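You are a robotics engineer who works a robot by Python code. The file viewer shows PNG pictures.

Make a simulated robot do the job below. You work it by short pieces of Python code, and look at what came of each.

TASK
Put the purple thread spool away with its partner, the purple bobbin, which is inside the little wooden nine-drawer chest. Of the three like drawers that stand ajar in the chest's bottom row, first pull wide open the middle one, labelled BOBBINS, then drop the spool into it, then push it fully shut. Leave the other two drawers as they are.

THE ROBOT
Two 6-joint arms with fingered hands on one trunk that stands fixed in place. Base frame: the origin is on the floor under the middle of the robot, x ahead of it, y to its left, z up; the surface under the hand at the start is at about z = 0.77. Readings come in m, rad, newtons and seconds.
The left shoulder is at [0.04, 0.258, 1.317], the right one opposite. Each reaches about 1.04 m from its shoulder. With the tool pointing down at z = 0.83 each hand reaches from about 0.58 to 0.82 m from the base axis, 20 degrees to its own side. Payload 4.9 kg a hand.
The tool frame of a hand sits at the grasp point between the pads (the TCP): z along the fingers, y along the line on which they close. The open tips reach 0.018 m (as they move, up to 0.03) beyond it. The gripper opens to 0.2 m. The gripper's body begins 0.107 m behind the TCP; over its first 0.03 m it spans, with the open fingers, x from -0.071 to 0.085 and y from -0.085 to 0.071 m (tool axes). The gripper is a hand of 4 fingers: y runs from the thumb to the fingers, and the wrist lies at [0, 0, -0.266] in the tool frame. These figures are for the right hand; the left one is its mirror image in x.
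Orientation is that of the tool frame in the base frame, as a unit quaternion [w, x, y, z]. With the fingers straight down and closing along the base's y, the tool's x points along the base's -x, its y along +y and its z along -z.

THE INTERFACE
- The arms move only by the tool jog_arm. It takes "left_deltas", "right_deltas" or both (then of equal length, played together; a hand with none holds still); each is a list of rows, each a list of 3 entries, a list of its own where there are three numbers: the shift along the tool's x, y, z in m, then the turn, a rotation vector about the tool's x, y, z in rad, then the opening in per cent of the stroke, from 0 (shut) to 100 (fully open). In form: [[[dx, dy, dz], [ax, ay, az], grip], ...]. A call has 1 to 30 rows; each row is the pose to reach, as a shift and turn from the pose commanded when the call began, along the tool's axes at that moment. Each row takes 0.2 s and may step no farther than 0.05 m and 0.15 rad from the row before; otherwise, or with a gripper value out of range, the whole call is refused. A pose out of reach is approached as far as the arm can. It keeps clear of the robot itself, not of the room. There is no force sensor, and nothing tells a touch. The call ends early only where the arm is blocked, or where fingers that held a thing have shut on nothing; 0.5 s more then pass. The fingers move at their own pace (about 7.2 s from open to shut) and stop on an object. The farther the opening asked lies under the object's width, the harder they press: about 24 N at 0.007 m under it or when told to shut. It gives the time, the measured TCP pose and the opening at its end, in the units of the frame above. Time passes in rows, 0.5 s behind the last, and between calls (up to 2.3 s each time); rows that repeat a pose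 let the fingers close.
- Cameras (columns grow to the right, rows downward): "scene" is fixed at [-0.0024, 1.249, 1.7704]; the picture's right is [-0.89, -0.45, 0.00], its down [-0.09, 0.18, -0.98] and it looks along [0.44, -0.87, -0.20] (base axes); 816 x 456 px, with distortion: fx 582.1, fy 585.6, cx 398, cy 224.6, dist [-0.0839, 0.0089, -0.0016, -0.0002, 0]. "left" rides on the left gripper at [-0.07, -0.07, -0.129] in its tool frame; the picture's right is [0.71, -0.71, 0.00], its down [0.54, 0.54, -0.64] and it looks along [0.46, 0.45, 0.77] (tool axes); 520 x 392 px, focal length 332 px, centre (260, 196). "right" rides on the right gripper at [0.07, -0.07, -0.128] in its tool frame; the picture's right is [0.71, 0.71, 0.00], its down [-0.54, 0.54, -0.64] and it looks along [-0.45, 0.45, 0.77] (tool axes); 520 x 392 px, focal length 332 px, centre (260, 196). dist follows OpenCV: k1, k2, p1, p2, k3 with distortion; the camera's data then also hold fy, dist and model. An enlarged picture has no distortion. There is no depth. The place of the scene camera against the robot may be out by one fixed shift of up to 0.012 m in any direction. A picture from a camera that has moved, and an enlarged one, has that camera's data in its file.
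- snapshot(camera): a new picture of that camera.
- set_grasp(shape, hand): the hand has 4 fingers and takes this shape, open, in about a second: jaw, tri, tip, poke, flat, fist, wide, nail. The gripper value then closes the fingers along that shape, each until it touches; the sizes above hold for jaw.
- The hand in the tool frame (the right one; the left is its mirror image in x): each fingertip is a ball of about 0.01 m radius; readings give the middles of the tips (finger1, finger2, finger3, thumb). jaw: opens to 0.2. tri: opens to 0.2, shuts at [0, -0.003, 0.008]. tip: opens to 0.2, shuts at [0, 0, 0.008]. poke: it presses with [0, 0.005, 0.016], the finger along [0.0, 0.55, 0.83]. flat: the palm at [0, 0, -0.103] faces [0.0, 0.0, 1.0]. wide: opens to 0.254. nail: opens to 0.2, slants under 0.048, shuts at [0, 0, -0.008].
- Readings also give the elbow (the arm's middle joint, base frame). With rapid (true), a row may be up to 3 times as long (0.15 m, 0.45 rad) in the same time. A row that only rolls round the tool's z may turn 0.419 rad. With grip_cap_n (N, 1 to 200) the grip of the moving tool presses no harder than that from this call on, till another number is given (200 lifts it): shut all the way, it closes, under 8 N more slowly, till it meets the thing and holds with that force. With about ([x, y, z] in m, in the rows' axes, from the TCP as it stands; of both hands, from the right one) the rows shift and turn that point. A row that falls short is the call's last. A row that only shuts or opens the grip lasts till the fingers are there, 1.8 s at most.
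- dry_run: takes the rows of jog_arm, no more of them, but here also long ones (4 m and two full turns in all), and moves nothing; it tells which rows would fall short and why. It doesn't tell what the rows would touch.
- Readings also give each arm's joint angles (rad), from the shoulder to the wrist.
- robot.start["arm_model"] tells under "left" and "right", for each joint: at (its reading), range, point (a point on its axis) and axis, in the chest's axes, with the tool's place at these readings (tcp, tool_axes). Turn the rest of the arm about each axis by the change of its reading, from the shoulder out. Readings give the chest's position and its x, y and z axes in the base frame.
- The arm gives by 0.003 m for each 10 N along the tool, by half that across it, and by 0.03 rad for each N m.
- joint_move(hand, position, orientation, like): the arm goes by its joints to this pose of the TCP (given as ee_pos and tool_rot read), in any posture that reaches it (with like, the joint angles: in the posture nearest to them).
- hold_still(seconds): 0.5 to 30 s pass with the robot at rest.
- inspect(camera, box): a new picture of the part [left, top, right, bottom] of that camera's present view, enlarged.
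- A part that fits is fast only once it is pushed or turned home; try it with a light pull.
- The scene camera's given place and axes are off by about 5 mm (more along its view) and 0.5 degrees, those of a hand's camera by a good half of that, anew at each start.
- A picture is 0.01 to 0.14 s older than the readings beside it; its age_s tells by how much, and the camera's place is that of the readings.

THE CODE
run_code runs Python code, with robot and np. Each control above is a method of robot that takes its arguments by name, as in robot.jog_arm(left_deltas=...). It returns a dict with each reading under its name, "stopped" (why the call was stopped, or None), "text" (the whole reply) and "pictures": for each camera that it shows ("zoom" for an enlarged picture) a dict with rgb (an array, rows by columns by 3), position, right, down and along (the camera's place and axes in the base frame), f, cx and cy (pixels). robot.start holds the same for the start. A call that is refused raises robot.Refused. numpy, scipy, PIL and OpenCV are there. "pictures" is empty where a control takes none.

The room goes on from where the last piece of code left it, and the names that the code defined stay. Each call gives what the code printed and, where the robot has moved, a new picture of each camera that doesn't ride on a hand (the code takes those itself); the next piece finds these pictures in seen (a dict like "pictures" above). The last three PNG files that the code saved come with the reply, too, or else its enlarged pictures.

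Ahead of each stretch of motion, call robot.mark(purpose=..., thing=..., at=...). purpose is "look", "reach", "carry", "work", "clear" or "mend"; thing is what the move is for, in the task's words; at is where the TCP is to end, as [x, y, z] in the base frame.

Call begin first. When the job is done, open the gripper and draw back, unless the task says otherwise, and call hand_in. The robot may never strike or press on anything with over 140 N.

Request:
begin()

```text
The code runs in /workdir/runs/start0.
clock: 0.0
left_ee_pos: [0.3395, 0.5669, 1.559]
left_tool_rot: [0.0, 0.0, 1.0, 0.001]
left_gripper_width: 0.1999
left_shape: jaw
left_fingertips: [[-0.1102, -0.0004, 0.0082], [-0.0002, 0.1093, 0.0085], [0.1101, -0.0008, 0.008], [0.0006, -0.1096, 0.0079]]
left_joint angles: [0.209, 2.524, 0.0, 1.243, -1.918, 2.789, -3.011]
left_elbow: [0.0081, 0.4745, 1.6196]
right_ee_pos: [0.4316, -0.6619, 1.4056]
right_tool_rot: [0.0, 0.0, 1.0, 0.0]
right_gripper_width: 0.2001
right_shape: jaw
right_fingertips: [[0.1089, 0.0001, 0.0079], [-0.0006, 0.1087, 0.0076], [-0.109, -0.0001, 0.0078], [-0.0002, -0.1094, 0.0078]]
right_joint angles: [0.017, 2.281, 0.0, 1.243, -1.707, 2.26, 0.501]
right_elbow: [0.0684, -0.5399, 1.5581]
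chest position: [-0.0001, 0.0002, 1.317]
chest axes: [[1.0, 0.0, 0.0], [0.0, 1.0, 0.0], [0.0, 0.0, 1.0]]
at 0 s; pictures: scene
```

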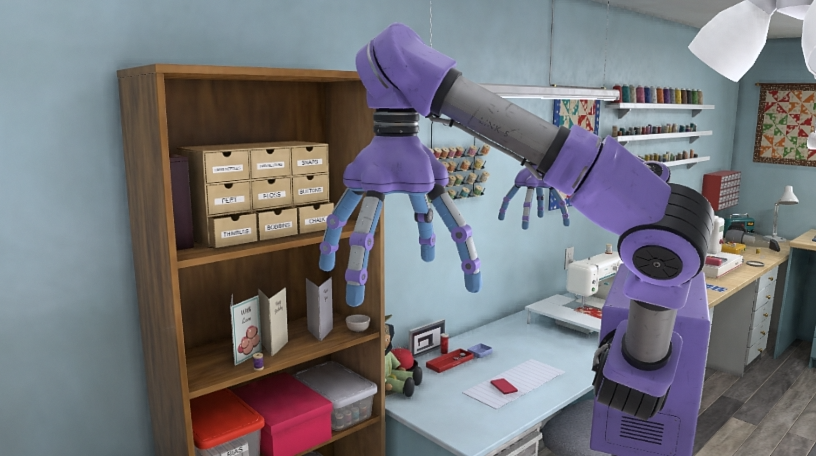

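```python
from PIL import Image
import json
print({k:(v if k not in('pictures','text') else '..') for k,v in robot.start.items()})
p=robot.start['pictures']['scene']
print({k:v for k,v in p.items() if k!='rgb'})
z1=robot.inspect(camera='scene',box=[170,130,350,260])
z2=robot.inspect(camera='scene',box=[180,265,390,405])
print(z1['text'])
print({k:v for k,v in z1['pictures']['zoom'].items() if k!='rgb'}, z1['pictures']['zoom']['rgb'].shape)
```

```text
{'stopped': None, 'text': '..', 'clock': 0.0, 'left_ee_pos': [0.3395, 0.5669, 1.559], 'left_tool_rot': [0.0, 0.0, 1.0, 0.001], 'left_gripper_width': 0.1999, 'left_shape': 'jaw', 'left_fingertips': [[-0.1102, -0.0004, 0.0082], [-0.0002, 0.1093, 0.0085], [0.1101, -0.0008, 0.008], [0.0006, -0.1096, 0.0079]], 'left_joint angles': [0.209, 2.524, 0.0, 1.243, -1.918, 2.789, -3.011], 'left_elbow': [0.0081, 0.4745, 1.6196], 'right_ee_pos': [0.4316, -0.6619, 1.4056], 'right_tool_rot': [0.0, 0.0, 1.0, 0.0], 'right_gripper_width': 0.2001, 'right_shape': 'jaw', 'right_fingertips': [[0.1089, 0.0001, 0.0079], [-0.0006, 0.1087, 0.0076], [-0.109, -0.0001, 0.0078], [-0.0002, -0.1094, 0.0078]], 'right_joint angles': [0.017, 2.281, 0.0, 1.243, -1.707, 2.26, 0.501], 'right_elbow': [0.0684, -0.5399, 1.5581], 'chest position': [-0.0001, 0.0002, 1.317], 'chest axes': [[1.0, 0.0, 0.0], [0.0, 1.0, 0.0], [0.0, 0.0, 1.0]], 'pictures': '..', 'arm_model': {'left': {'at': [0.21031, 2.52392, 0.0, 1.24285, -1.91777, 2.78886, -3.00999], 'range': [[-1.15192, 2.96706], [-0.40143, 2.56563], [0.0, 0.0], [0.03491, 2.51327], [-2.86234, 2.86234], [-2.86234, 2.86234], [-3.00197, 3.00197]], 'point': [[0.04, 0.1816, 0.0], [0.04, 0.2581, 0.0], [0.021, 0.3229, 0.0893], [0.0085, 0.4742, 0.3044], [0.1038, 0.5159, 0.3847], [0.3395, 0.5663, 0.5077], [0.3395, 0.5664, 0.4527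]], 'axis': [[0.0, -1.0, 0.0], [0.978, 0.0, 0.2087], [0.0, 0.0, 0.0], [0.1209, 0.8153, -0.5663], [-0.8711, -0.1865, -0.4544], [-0.8589, 0.1131, 0.4994], [-0.0009, -0.0005, 1.0]], 'slides': [False, False, False, False, False, False, False], 'tcp': [0.3397, 0.5665, 0.2419], 'tool_axes': [[-1.0, -0.0004, -0.0009], [-0.0004, 1.0, 0.0005], [0.0009, 0.0005, -1.0]]}, 'right': {'at': [0.01798, 2.28097, 0.0, 1.24233, -1.70763, 2.26038, 0.50143], 'range': [[-1.15192, 2.96706], [-0.40143, 2.56563], [0.0, 0.0], [0.03491, 2.51327], [-2.86234, 2.86234], [-2.86234, 2.86234], [-3.00197, 3.00197]], 'point': [[0.04, -0.1817, 0.0], [0.04, -0.2581, 0.0], [0.0387, -0.343, 0.073], [0.0684, -0.5411, 0.2438], [0.1775, -0.5957, 0.2928], [0.4325, -0.6619, 0.3543], [0.4325, -0.6619, 0.2993]], 'axis': [[0.0, -1.0, 0.0], [-0.9998, 0.0, -0.018], [0.0, 0.0, 0.0], [-0.0136, 0.652, 0.7581], [0.9426, -0.2445, 0.2272], [0.7592, 0.4163, -0.5003], [0.0002, -0.0006, -1.0]], 'slides': [False, False, False, False, False, False, False], 'tcp': [0.4325, -0.662, 0.0886], 'tool_axes': [[-1.0, -0.0005, -0.0002], [-0.0005, 1.0, -0.0007], [0.0002, -0.0006, -1.0]]}}}
{'position': array([-0.0024,  1.249 ,  1.7704]), 'right': array([-0.892, -0.452,  0.   ]), 'down': array([-0.0908,  0.1791, -0.9796]), 'along': array([ 0.4427, -0.8739, -0.2008]), 'f': 582.1, 'cx': 398.0, 'cy': 224.6, 'fy': 585.6, 'dist': array([-0.0839,  0.0089, -0.0016, -0.0002,  0.    ]), 'model': 'radial', 'age_s': 0.104}
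3.45 times; it has an f, cx and cy of its own
{'position': array([-0.0024,  1.249 ,  1.7704]), 'right': array([-0.892, -0.452,  0.   ]), 'down': array([-0.0908,  0.1791, -0.9796]), 'along': array([ 0.4427, -0.8739, -0.2008]), 'f': 2011.1, 'cx': 890.4, 'cy': 328.9, 'age_s': 0.104} (453, 816, 3)
at 0 s; pictures: 002_zoom.png, 003_zoom.png
```

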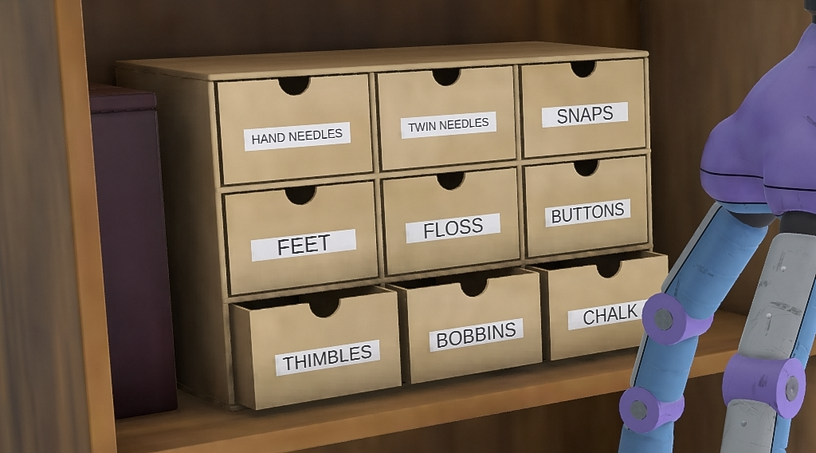

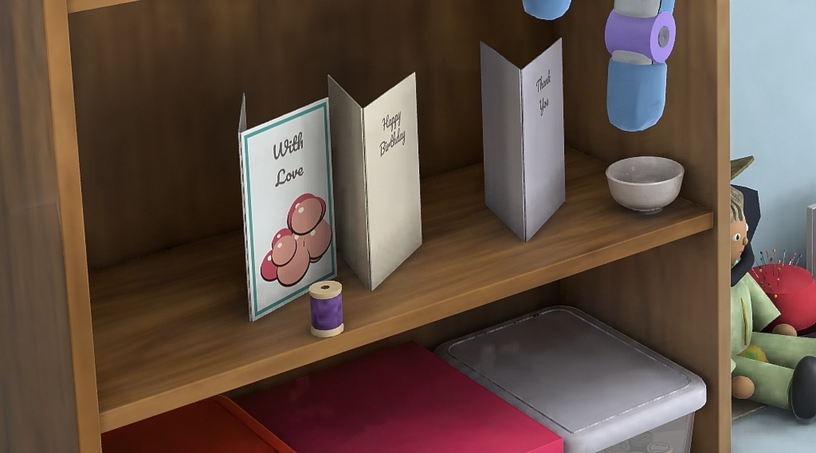

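```python
l0=robot.snapshot(camera='left')['pictures']['left']
r0=robot.snapshot(camera='right')['pictures']['right']
s0=robot.snapshot(camera='scene')['pictures']['scene']
Image.fromarray(l0['rgb']).resize((1040,784)).save('l.png')
Image.fromarray(r0['rgb']).resize((1040,784)).save('r.png')
Image.fromarray(s0['rgb']).resize((1632,912),Image.LANCZOS).save('s.png')
for q in (l0,r0): print({k:v for k,v in q.items() if k!='rgb'})
```

```text
{'position': array([0.409 , 0.496 , 1.6866]), 'right': array([-7.078e-01, -7.064e-01, -7.000e-04]), 'down': array([-0.5418,  0.5423,  0.6422]), 'along': array([-0.4532,  0.4549, -0.7665]), 'f': 331.6, 'cx': 260.0, 'cy': 196.0, 'age_s': 0.117}
{'position': array([ 0.3639, -0.7322,  1.5332]), 'right': array([-7.076e-01,  7.066e-01,  3.000e-04]), 'down': array([0.5418, 0.5423, 0.6421]), 'along': array([ 0.4536,  0.4545, -0.7666]), 'f': 331.6, 'cx': 260.0, 'cy': 196.0, 'age_s': 0.11}
at 0 s; pictures: l.png, r.png, s.png
```

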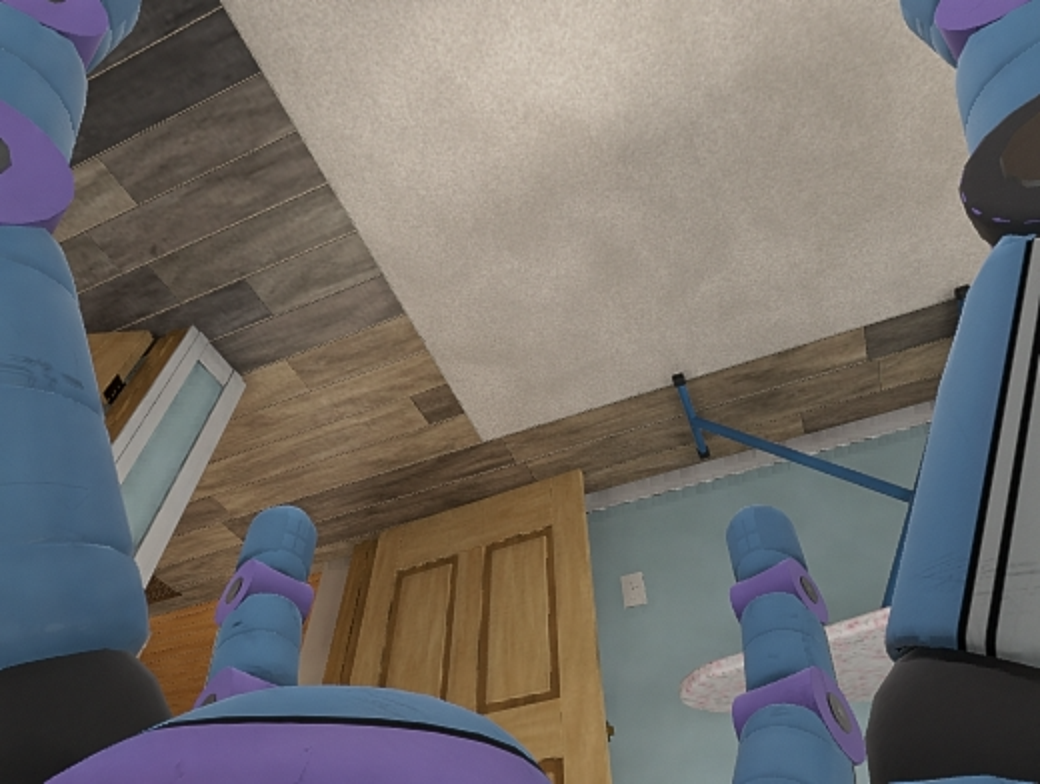

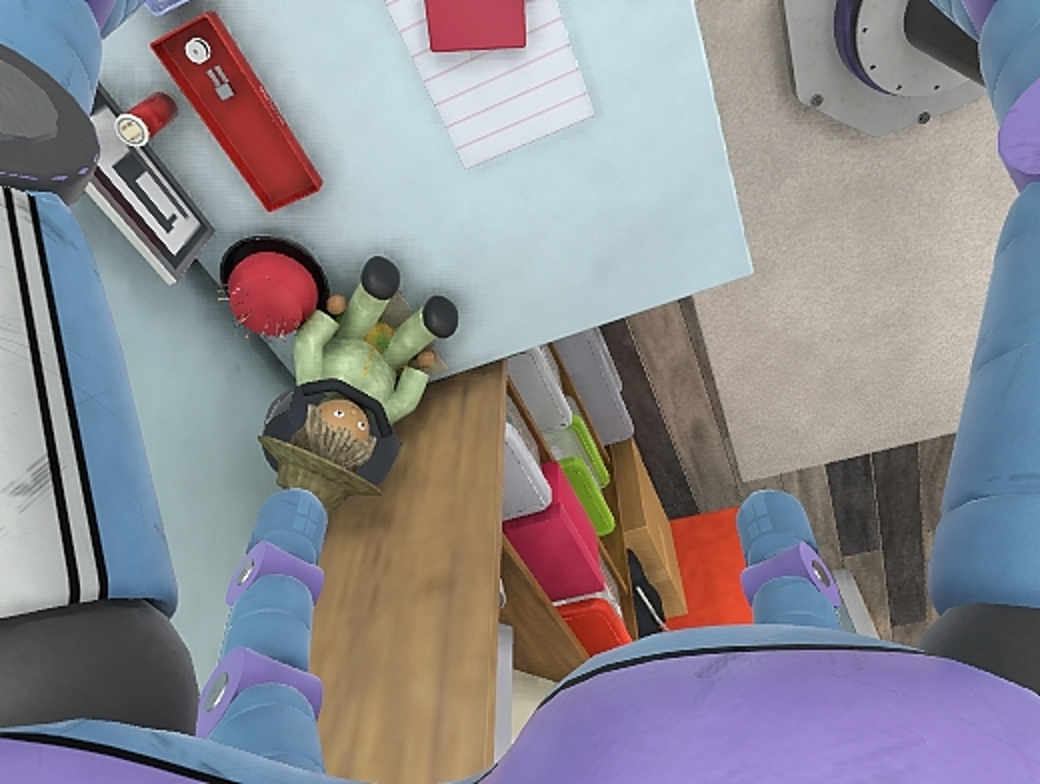

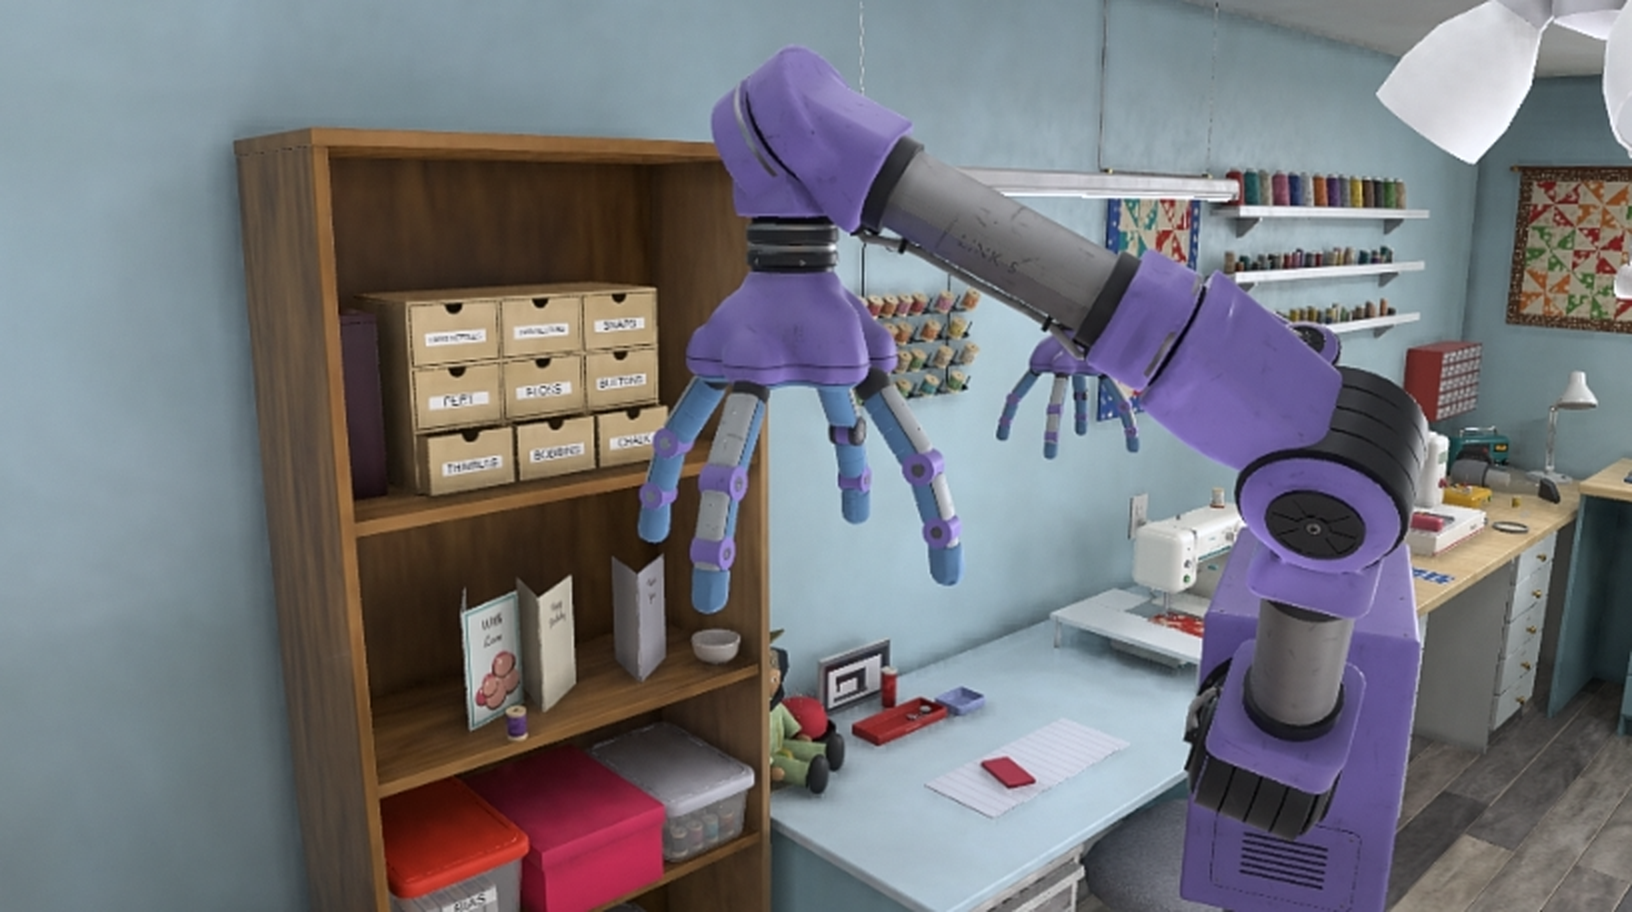

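```python
import cv2
from scipy.spatial.transform import Rotation as Rot
np.set_printoptions(precision=4,suppress=True)
def ray(p,u,v):
    f=p['f'];fy=p.get('fy',f)
    if 'dist' in p and p['dist'] is not None:
        K=np.array([[f,0,p['cx']],[0,fy,p['cy']],[0,0,1]])
        x,y=cv2.undistortPoints(np.array([[[u,v]]],float),K,np.array(p['dist']))[0,0]
    else:
        x=(u-p['cx'])/f;y=(v-p['cy'])/fy
    d=np.array(p['along'])+x*np.array(p['right'])+y*np.array(p['down'])
    return np.array(p['position']),d/np.linalg.norm(d)
def proj(p,X):
    X=np.atleast_2d(X)-np.array(p['position'])
    c=np.stack([X@p['right'],X@p['down'],X@p['along']],1)
    f=p['f'];fy=p.get('fy',f)
    K=np.array([[f,0,p['cx']],[0,fy,p['cy']],[0,0,1]])
    d=np.array(p['dist']) if 'dist' in p else np.zeros(5)
    return cv2.projectPoints(c,np.zeros(3),np.zeros(3),K,d)[0][:,0]
def tri(*rays):
    A=np.zeros((3,3));b=np.zeros(3)
    for o,d in rays:
        M=np.eye(3)-np.outer(d,d);A+=M;b+=M@o
    X=np.linalg.solve(A,b)
    return X,[np.linalg.norm(np.cross(X-o,d)) for o,d in rays]
def onplane(r,n,c):
    o,d=r;n=np.array(n,float);return o+d*(c-o@n)/(d@n)
def zoom(cam,box,name=None):
    z=robot.inspect(camera=cam,box=box)['pictures']['zoom']
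    if name: Image.fromarray(z['rgb']).save(name)
    return z
Z1=z1['pictures']['zoom'];Z2=z2['pictures']['zoom']
Za=zoom('scene',[205,185,335,258]); Zb=zoom('scene',[205,318,325,385]); Zc=zoom('scene',[350,330,560,456])
for n,z in zip('abc',(Za,Zb,Zc)):
    Image.fromarray(z['rgb']).resize((z['rgb'].shape[1]*2,z['rgb'].shape[0]*2),Image.LANCZOS).save(n+'.png');print(z['f'],z['cx'],z['cy'],z['rgb'].shape)
```

```text
3597.9 1204.7 244.9 (453, 816, 3)
3816.2 1291.4 -611.2 (453, 816, 3)
2025.9 204.5 -366.2 (453, 816, 3)
at 0 s; pictures: a.png, b.png, c.png
```

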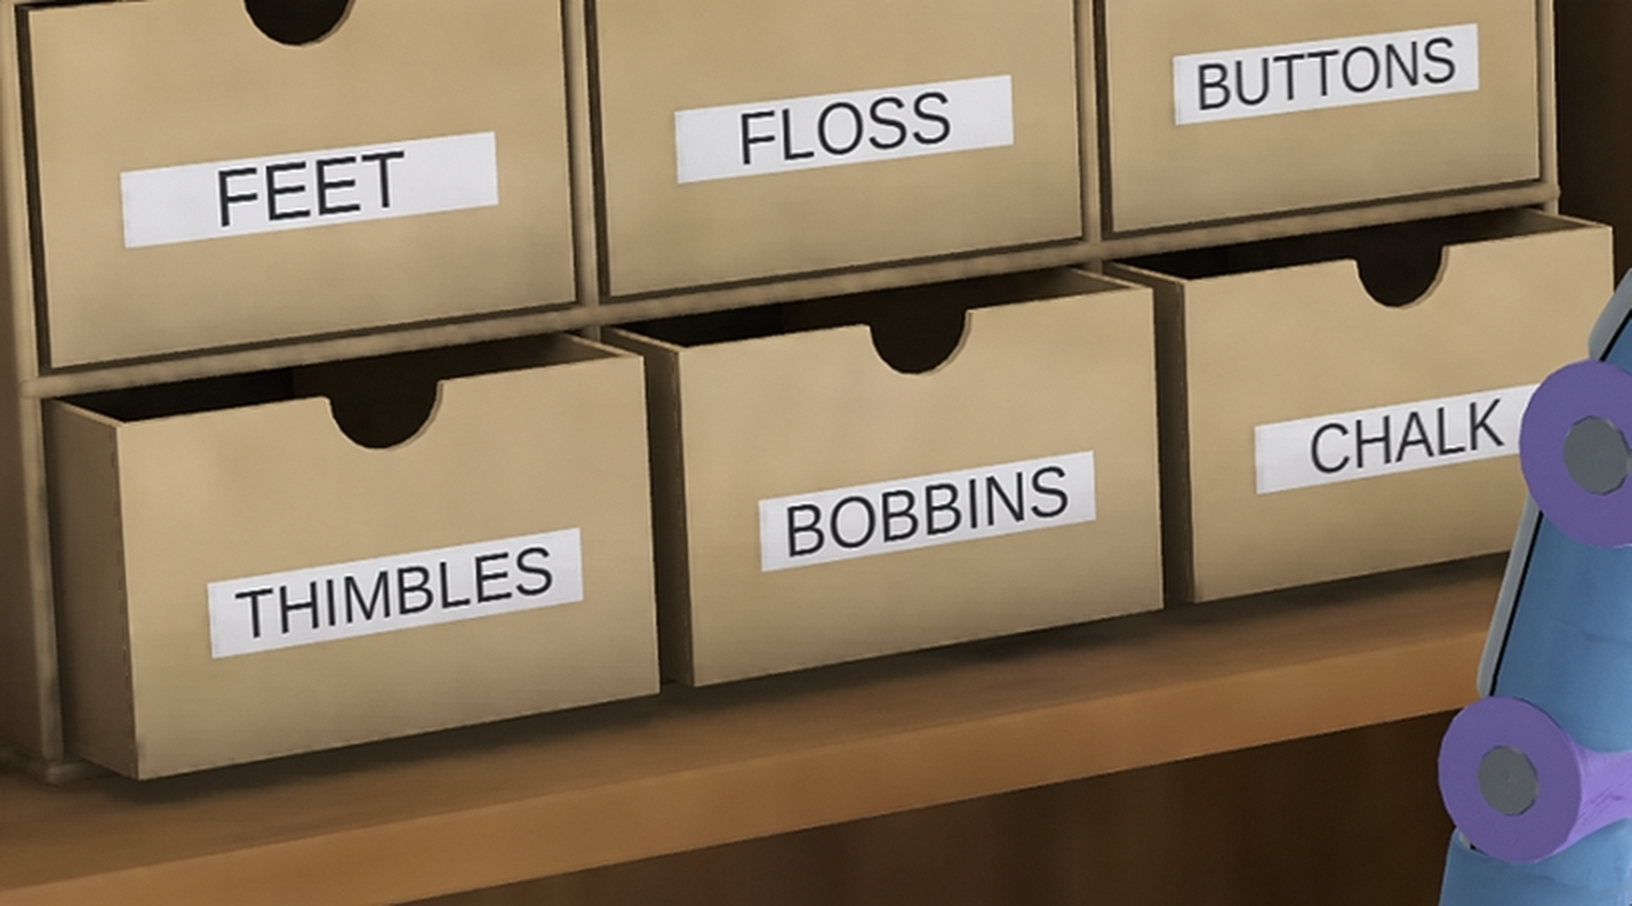

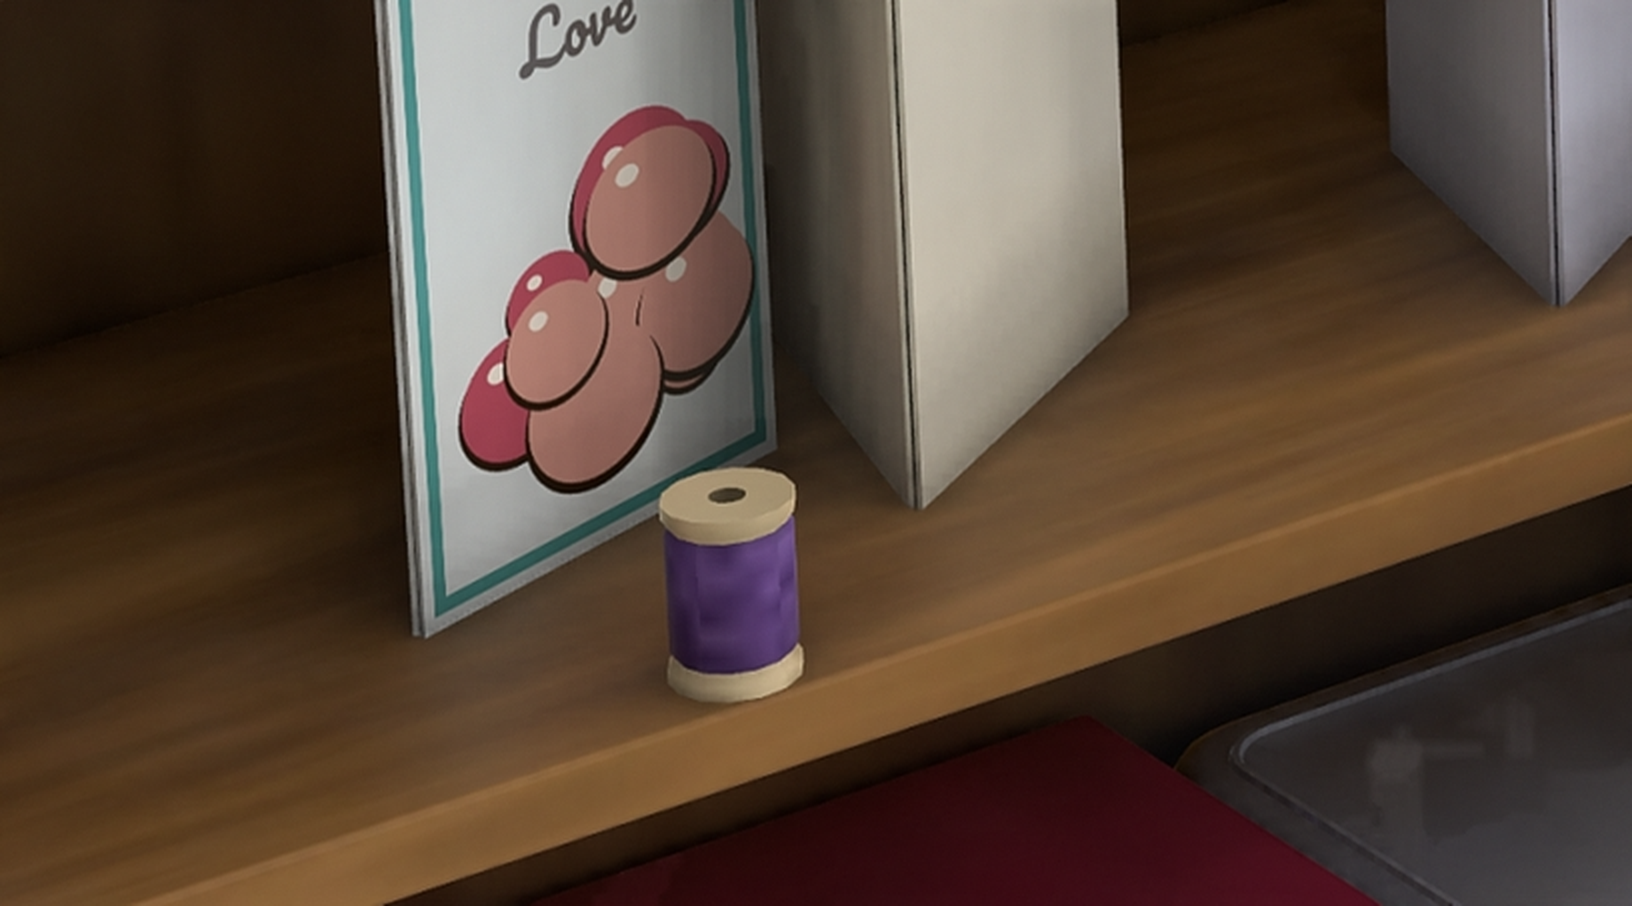

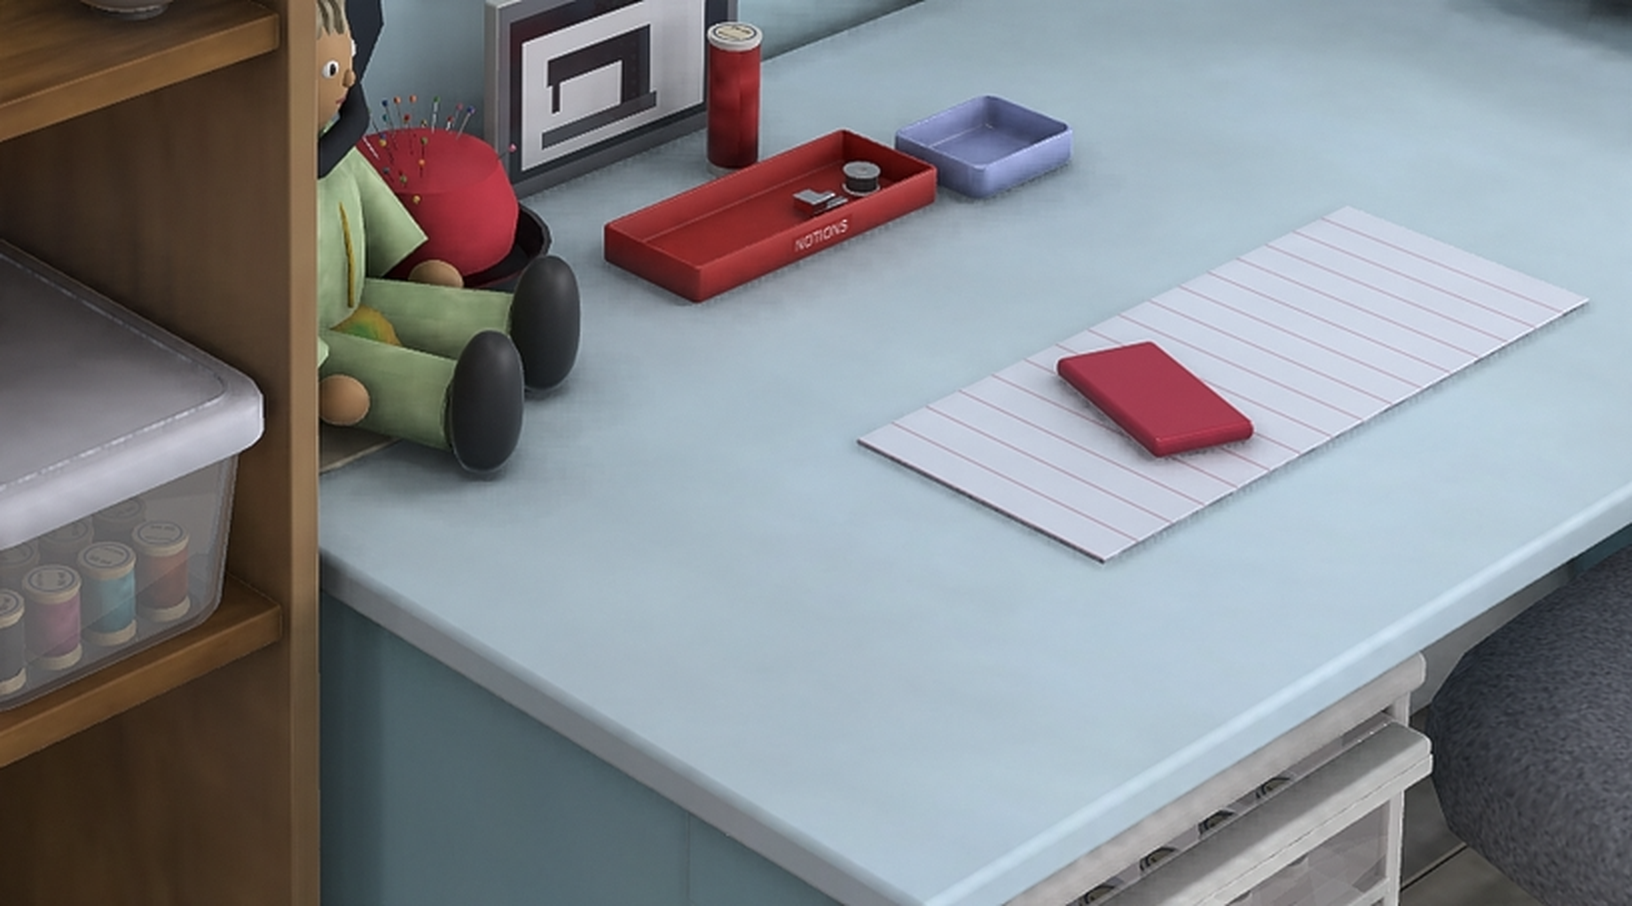

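```python
# check with paper corners
for a,b in [((858,441),(467,168)),((1104,560),(594,115))]:
    print(tri(ray(Zc,a[0]/2,a[1]/2),ray(r0,b[0]/2,b[1]/2)))
Zr=zoom('right',[180,150,370,392],'a.png'); print(Zr['f'],Zr['cx'],Zr['cy'],Zr['rgb'].shape)
Zd=zoom('scene',[100,50,420,456],'b.png'); print(Zd['f'],Zd['cx'],Zd['cy'],Zd['rgb'].shape)
# directions of horizontal lines
def hdir(p,a,b):
    n=np.cross(ray(p,*a)[1],ray(p,*b)[1]); d=np.cross(n,[0,0,1]); d/=np.linalg.norm(d); return d, np.degrees(np.arctan2(d[1],d[0]))
print(hdir(Zb,(150/2,900/2),(1632/2,414/2)))
print(hdir(Za,(138/2,780/2),(1162/2,607/2)))
print(hdir(Za,(0,892/2),(1480/2,630/2)))
print(hdir(Zc,(322/2,553/2),(925/2,900/2)))
```

```text
(array([ 0.639 , -0.5596,  0.7611]), [np.float64(0.017506087486745345), np.float64(0.017506087486745384)])
(array([ 0.4907, -0.5005,  0.7648]), [np.float64(0.016714270258794996), np.float64(0.01671427025879494)])
537.1 235.7 74.5 (392, 520, 3)
630.8 484.2 193.1 (453, 816, 3)
(array([ 0.3688,  0.9295, -0.    ]), np.float64(68.35838777371876))
(array([ 0.3616,  0.9323, -0.    ]), np.float64(68.80387977993996))
(array([ 0.3626,  0.932 , -0.    ]), np.float64(68.74238224883548))
(array([ 0.9347, -0.3556,  0.    ]), np.float64(-20.827670574269177))
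at 0 s; pictures: a.png, b.png
```

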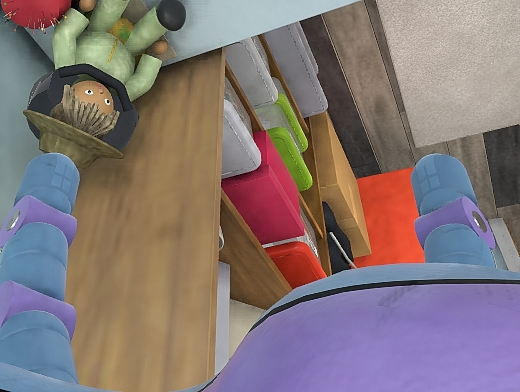

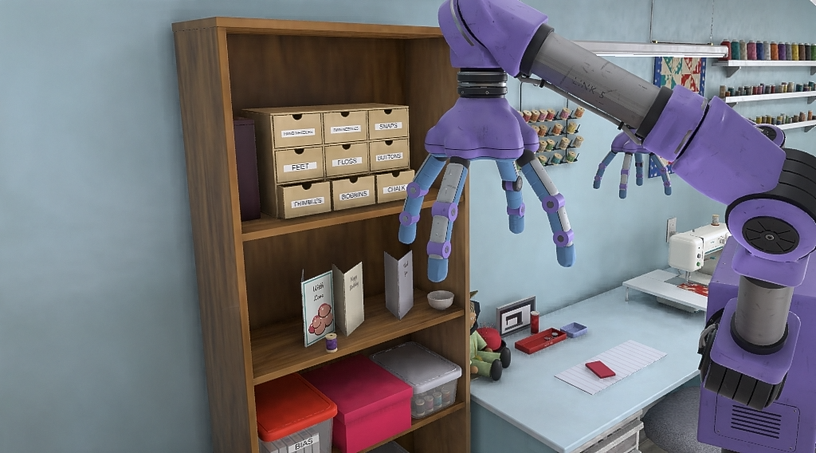

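```python
def Rq(q): return Rot.from_quat([q[1],q[2],q[3],q[0]]).as_matrix()
def tips(st,h):
    return np.array(st[h+'_ee_pos'])+np.array(st[h+'_fingertips'])@Rq(st[h+'_tool_rot']).T
st=robot.start
from PIL import ImageDraw
def draw(p,pts,name,s=2,r=None,lines=()):
    im=Image.fromarray(p['rgb']).resize((p['rgb'].shape[1]*s,p['rgb'].shape[0]*s),Image.LANCZOS);d=ImageDraw.Draw(im)
    if len(pts):
      for X,(u,v) in zip(pts,proj(p,np.array(pts))):
        rr=3 if r is None else r*p['f']/((X-p['position'])@p['along'])*s
        d.ellipse([u*s-rr,v*s-rr,u*s+rr,v*s+rr],outline=(255,0,0))
    for L in lines:
        q=proj(p,np.array(L))*s; d.line([tuple(x) for x in q],fill=(0,255,0))
    im.save(name)
ZL=zoom('scene',[305,215,495,315]);ZR=zoom('scene',[470,165,600,240])
draw(ZL,tips(st,'left'),'a.png',r=0.01);draw(ZR,tips(st,'right'),'b.png',r=0.01)
draw(r0,tips(st,'right'),'c.png',r=0.01)
print(proj(ZL,tips(st,'left'))*2,proj(ZR,tips(st,'right'))*2,ZL['f'],ZR['f'])
```

```text
[[ 237.0536  413.6699]
 [ 467.5167  689.822 ]
 [1480.3012  585.9125]
 [1097.806   343.899 ]] [[1279.7253  692.8098]
 [ 776.6072  727.1383]
 [ 492.6298  623.8973]
 [ 964.9817  592.7416]] 2488.3 3493.7
at 0 s; pictures: a.png, b.png, c.png
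```

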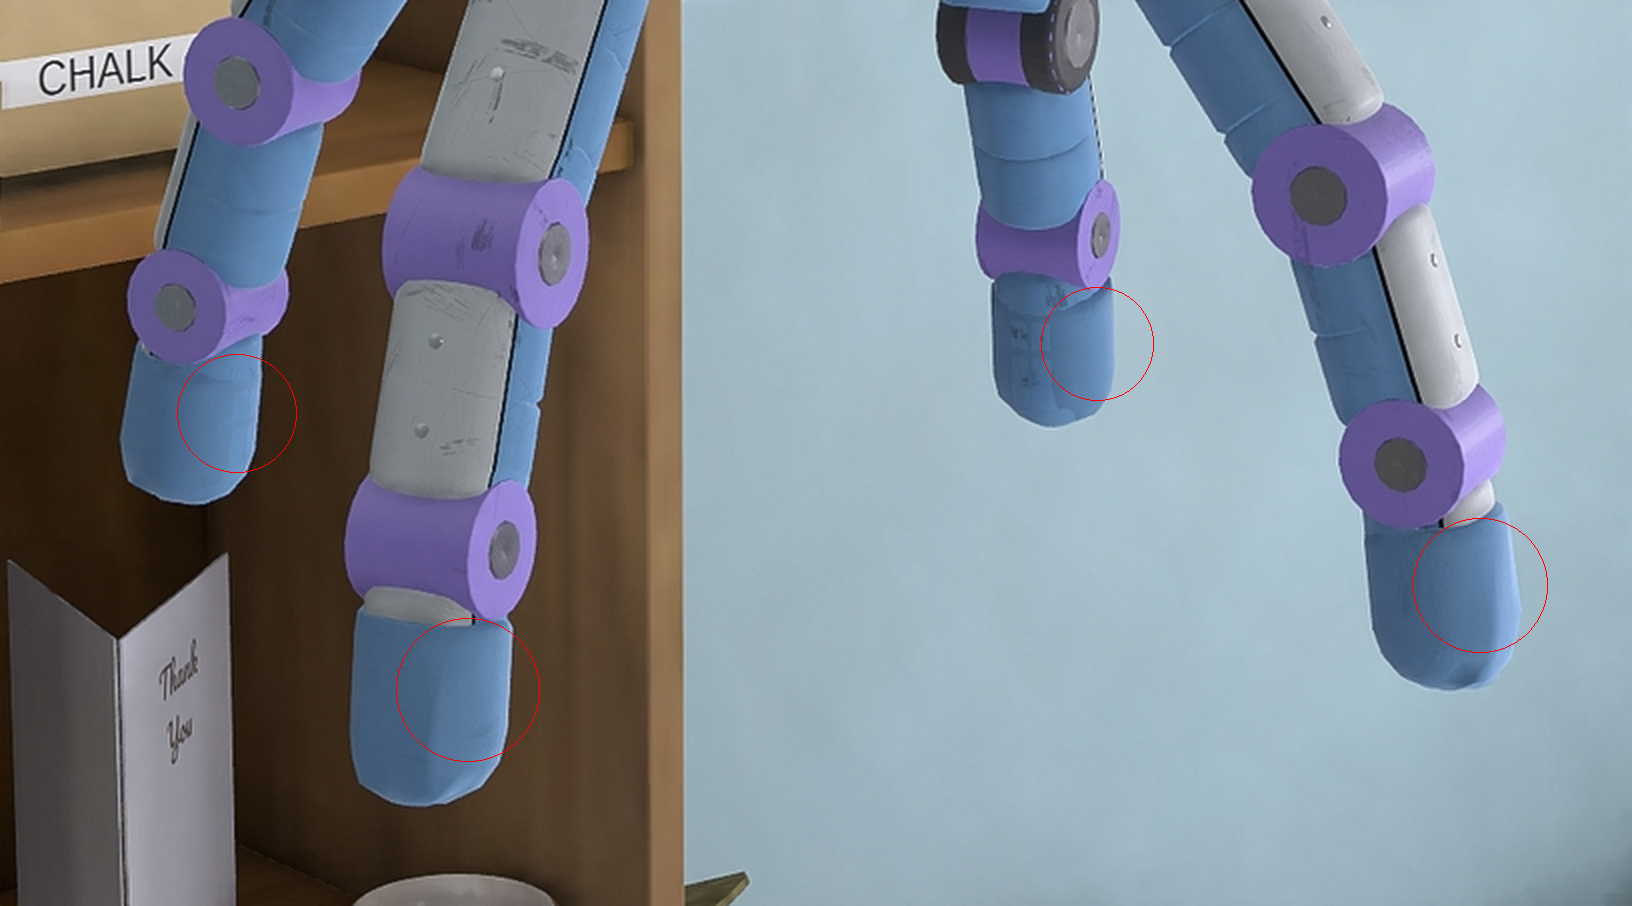

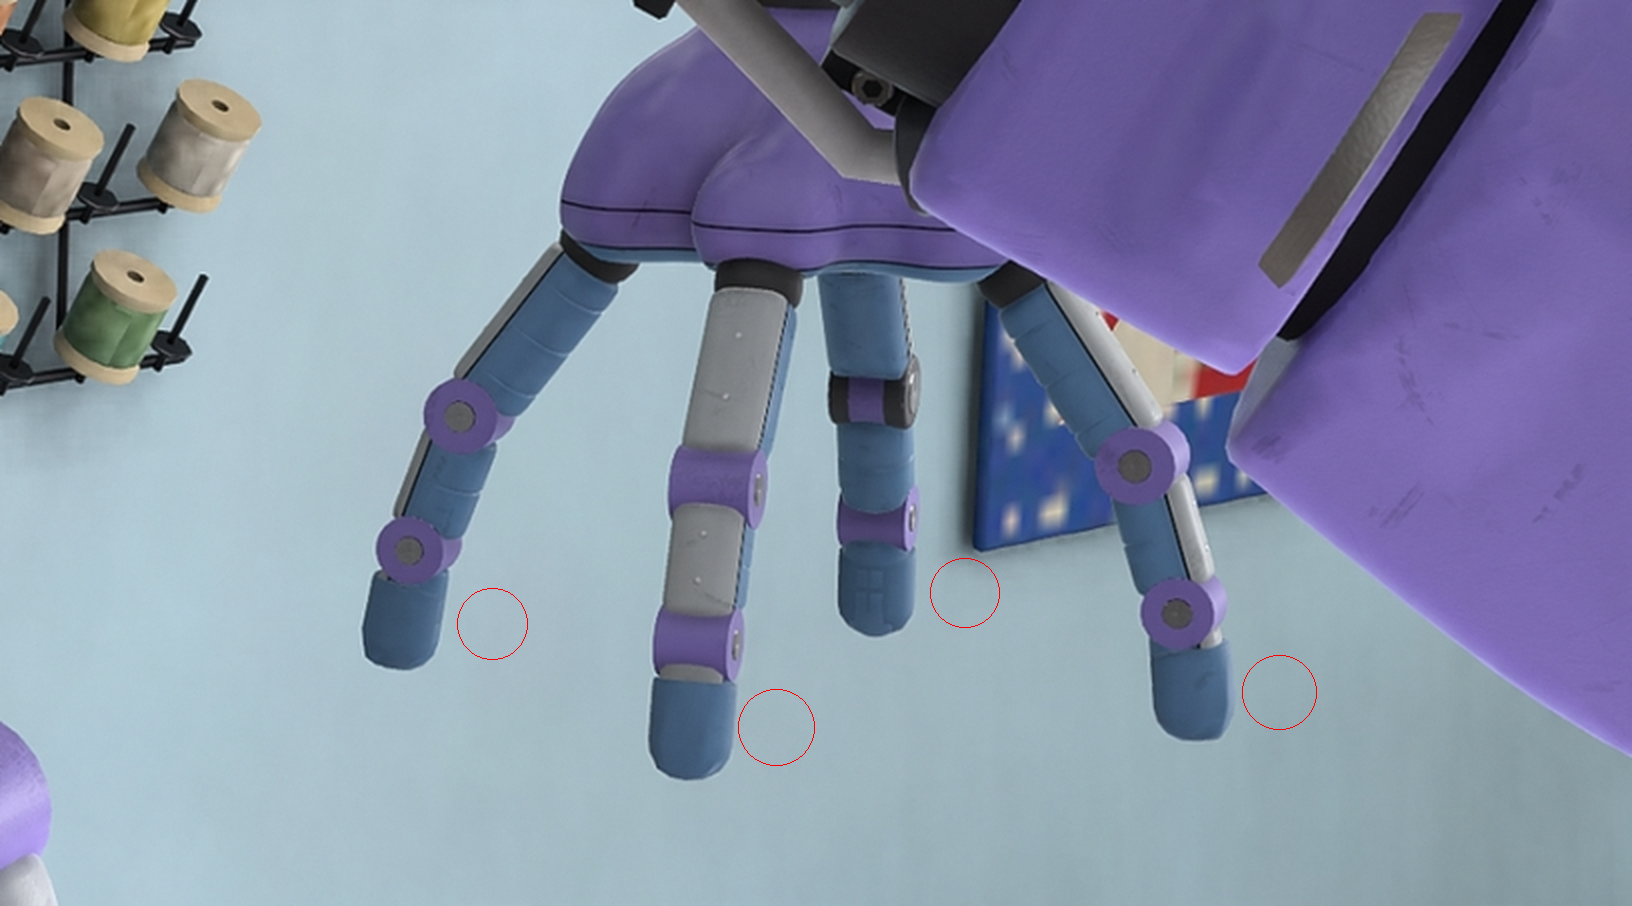

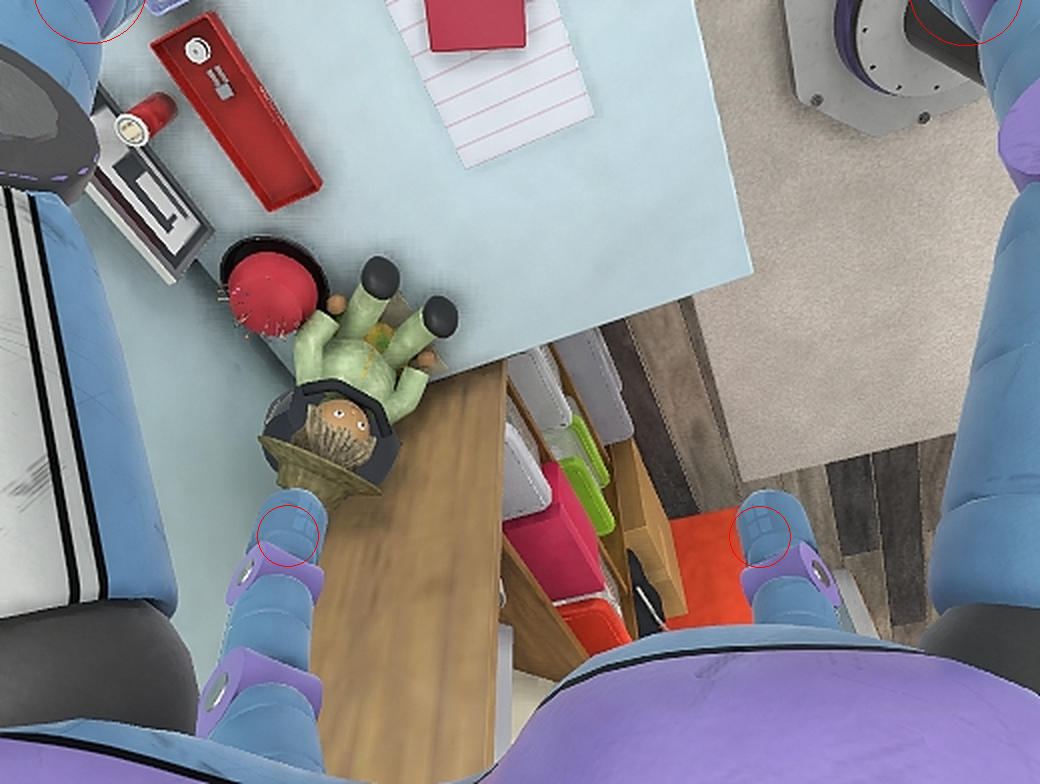

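```python
from scipy.optimize import least_squares
def corr(p,c):
    # c: shift (cam axes) , rotvec (cam axes)
    Rc=np.stack([p['right'],p['down'],p['along']],1)
    U,_,Vt=np.linalg.svd(Rc);Rc=U@Vt
    q=dict(p);q['position']=np.array(p['position'])+Rc@c[:3]
    R2=Rc@Rot.from_rotvec(c[3:6]).as_matrix()
    q['right'],q['down'],q['along']=R2.T
    return q
obsL=np.array([(189,441),(428,731),(1448,619),(1053,368)])/2
obsR=np.array([(1193,702),(690,740),(402,632),(877,600)])/2
pairs=[((858,441),(467,168)),((1104,560),(594,115)),((733,34),(132,129)),((862,169),(197,49)),((606,224),(270,210)),((700,267),(322,188))]
def res(x):
    cs,cr=x[:6],x[6:12];P=x[13:].reshape(-1,3);dz=np.array([0,0,-x[12]])
    r=[cs[:3]/0.008,cs[3:]/0.009,cr[:3]/0.003,cr[3:]/0.005,[x[12]/0.002]]
    r.append((proj(corr(ZL,cs),tips(st,'left')+dz)-obsL).ravel()/2.5)
    r.append((proj(corr(ZR,cs),tips(st,'right')+dz)-obsR).ravel()/2)
    r.append((proj(corr(Zc,cs),P)-np.array([a for a,b in pairs])/2).ravel()/1.5)
    r.append((proj(corr(r0,cr),P)-np.array([b for a,b in pairs])/2).ravel()/0.8)
    return np.concatenate(r)
P0=np.array([tri(ray(Zc,a[0]/2,a[1]/2),ray(r0,b[0]/2,b[1]/2))[0] for a,b in pairs])
sol=least_squares(res,np.r_[np.zeros(13),P0.ravel()])
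cs,cr=sol.x[:6],sol.x[6:12];print(cs,cr,sol.x[12],sol.x[13:].reshape(-1,3),sol.fun)
# right front outer vertical edge
a=ray(corr(Zc,cs),319/2,500/2); 
for px in [(222,100),(217,300),(215,370)]:
    b=ray(corr(Zr,cr),*px)
    M=np.stack([a[1][:2],-b[1][:2]],1);t=np.linalg.solve(M,b[0][:2]-a[0][:2]);print(a[0]+t[0]*a[1])
print(hdir(corr(Zb,cs),(150/2,900/2),(1632/2,414/2)))
print(hdir(corr(Za,cs),(138/2,780/2),(1162/2,607/2)))
print(hdir(corr(Za,cs),(0,892/2),(1480/2,630/2)))
print(hdir(corr(Zc,cs),(322/2,553/2),(925/2,900/2)))
print(hdir(corr(r0,cr),(430/2,381/2),(751/2,272/2)))
```

```text
[-0.006  -0.0055  0.007  -0.0027  0.0156 -0.0027] [-0.0019  0.003   0.0002 -0.0064 -0.0037 -0.0039] 0.0010275320288974405 [[ 0.6284 -0.5637  0.7712]
 [ 0.4825 -0.5046  0.7718]
 [ 0.8109 -0.8479  0.8528]
 [ 0.7286 -0.8477  0.7847]
 [ 0.8268 -0.6998  0.7914]
 [ 0.7589 -0.6717  0.7922]] [-0.7552 -0.6851  0.87   -0.302   1.7388 -0.2992 -0.638   0.988   0.0649
 -1.2793 -0.7464 -0.7705  0.5138 -0.0898 -0.1202 -0.0429 -0.513  -0.3759
  0.4419  0.4103  0.2801 -0.6695  0.3678  0.0288 -0.7342  0.8146 -0.1911
 -0.3835  0.2277  0.1478  0.0671 -0.1127 -0.0303  0.0114  0.0084  0.1753
  0.0966  0.1724  0.1254  0.1494  0.0946 -0.1166  0.162   0.086  -0.108
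 -0.0071  0.0112 -0.1087  0.1581 -0.1328  0.2084 -0.1131  0.1706]
[ 0.8126 -0.3218  0.8117]
[ 0.8114 -0.3194  0.8131]
[ 0.8112 -0.3192  0.8133]
(array([ 0.378 ,  0.9258, -0.    ]), np.float64(67.79056742054155))
(array([ 0.3663,  0.9305, -0.    ]), np.float64(68.51057729863113))
(array([ 0.3677,  0.9299, -0.    ]), np.float64(68.42393474652644))
(array([ 0.9318, -0.3629,  0.    ]), np.float64(-21.275702256245747))
(array([ 0.9283, -0.3718,  0.    ]), np.float64(-21.825116524214838))
at 0 s; pictures: none, as the robot has not moved
```

```python
yaw=np.radians(-21.6)
N=np.array([np.cos(yaw),np.sin(yaw),0]);L=np.array([-np.sin(yaw),np.cos(yaw),0]);U=np.array([0,0,1.])
S=np.stack([N,L,U],1)
toS=lambda X:np.array(X)@S
toB=lambda s:np.array(s)@S.T
nf=toS([0.812,-0.320,0])[0];print(toS([0.812,-0.320,0]))
A=corr(Za,cs);B=corr(Zb,cs);C=corr(Zc,cs);D=corr(Zd,cs);E=corr(Z1,cs)
ns=nf+0.005
print('upper shelf',[toS(onplane(ray(A,u/2,v/2),N,ns)) for u,v in [(0,892),(1480,630),(390,903),(1480,708)]])
print('lower shelf',[toS(onplane(ray(B,u/2,v/2),N,ns)) for u,v in [(150,900),(1632,414),(390,903),(1632,487)]])
print('left side',[toS(onplane(ray(D,u,v),N,nf)) for u,v in [(218,17),(226,34),(243,234),(254,378)]])
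zu=toS(onplane(ray(A,740/2,761/2),N,ns))[2];zl=toS(onplane(ray(B,891/2,657/2),N,ns))[2]
print(zu,zl)
c0=toS(onplane(ray(A,50/2,782/2),U,zu));print('chest corner',c0)
for nm,uv in dict(feetBL=(52,368),feetBR=(576,301),flBL=(610,296),flBR=(1081,236),buBL=(1114,231),buBR=(1538,178),th0=(48,398),bo0=(604,327),bo1=(1075,267),ch0=(1105,262),thb=(62,757)).items():
    print(nm,toS(onplane(ray(A,uv[0]/2,uv[1]/2),N,c0[0])))
zt=toS(onplane(ray(A,604/2,327/2),N,c0[0]))[2]
for nm,uv in dict(thTL=(119,428),thTR=(643,356),boTL=(680,350),boTR=(1152,288),chTL=(1186,282),chTR=(1611,226),n0=(869,325),n1=(971,311)).items():
    print(nm,toS(onplane(ray(A,uv[0]/2,uv[1]/2),U,zt)))
nd=toS(onplane(ray(A,680/2,350/2),U,zt))[0]
for nm,uv in dict(boBL=(694,686),boBR=(1162,607),nb=(920,375)).items():
    print(nm,toS(onplane(ray(A,uv[0]/2,uv[1]/2),N,nd)))
top=toS(onplane(ray(E,209,75),N,c0[0]));print('top',top,toS(onplane(ray(E,116,62),U,top[2])))
sp=toS(onplane(ray(B,736/2,672/2),U,zl));print('spool',sp,toS(onplane(ray(B,727/2,495/2),N,sp[0])),136/2/B['f']*((toB(sp)-B['position'])@B['along']))
for uv in [(420,638),(777,447),(918,510),(1129,316),(1560,306)]: print('card',toS(onplane(ray(B,uv[0]/2,uv[1]/2),U,zl)))
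F=corr(Z2,cs);cc=toS(onplane(ray(B,420/2,638/2),U,zl));print(toS(onplane(ray(F,241,132),N,cc[0])))
```

```text
[0.8728 0.0014 0.    ]
upper shelf [array([0.8778, 0.585 , 1.4062]), array([0.8778, 0.2317, 1.4063]), array([0.8778, 0.5029, 1.3895]), array([0.8778, 0.2322, 1.388 ])]
lower shelf [array([0.8778, 0.5822, 1.0644]), array([0.8778, 0.2307, 1.0624]), array([0.8778, 0.5329, 1.0468]), array([0.8778, 0.2311, 1.0449])]
left side [array([0.8728, 0.6724, 1.8595]), array([0.8728, 0.659 , 1.8269]), array([0.8728, 0.6548, 1.4069]), array([0.8728, 0.6542, 1.0676])]
1.4062385369480217 1.0634521041326395
chest corner [0.9556 0.5391 1.4062]
feetBL [0.9556 0.5331 1.4935]
feetBR [0.9556 0.4136 1.4935]
flBL [0.9556 0.4054 1.4937]
flBR [0.9556 0.2858 1.4937]
buBL [0.9556 0.277  1.4938]
buBR [0.9556 0.1577 1.4936]
th0 [0.9556 0.5343 1.4873]
bo0 [0.9556 0.4072 1.487 ]
bo1 [0.9556 0.2877 1.4866]
ch0 [0.9556 0.2796 1.4869]
thb [0.9556 0.5361 1.4111]
thTL [0.9177 0.5366 1.487 ]
thTR [0.9195 0.4176 1.487 ]
boTL [0.9206 0.4082 1.487 ]
boTR [0.9194 0.2902 1.487 ]
chTL [0.921  0.2802 1.487 ]
chTR [0.92   0.1622 1.487 ]
n0 [0.9203 0.3622 1.487 ]
n1 [0.9207 0.3363 1.487 ]
boBL [0.9206 0.4084 1.4128]
boBR [0.9206 0.2893 1.4129]
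nb [0.9206 0.3498 1.4742]
top [0.9556 0.5398 1.6557] [1.1187 0.5424 1.6557]
spool [0.893  0.4468 1.0635] [0.893  0.447  1.1029] 0.028286095290420084
card [0.9513 0.4883 1.0635]
card [0.9873 0.3843 1.0635]
card [0.9376 0.3779 1.0635]
card [0.9981 0.287  1.0635]
card [0.9367 0.2091 1.0635]
[0.9513 0.4879 1.2369]
at 0 s; pictures: none, as the robot has not moved
```

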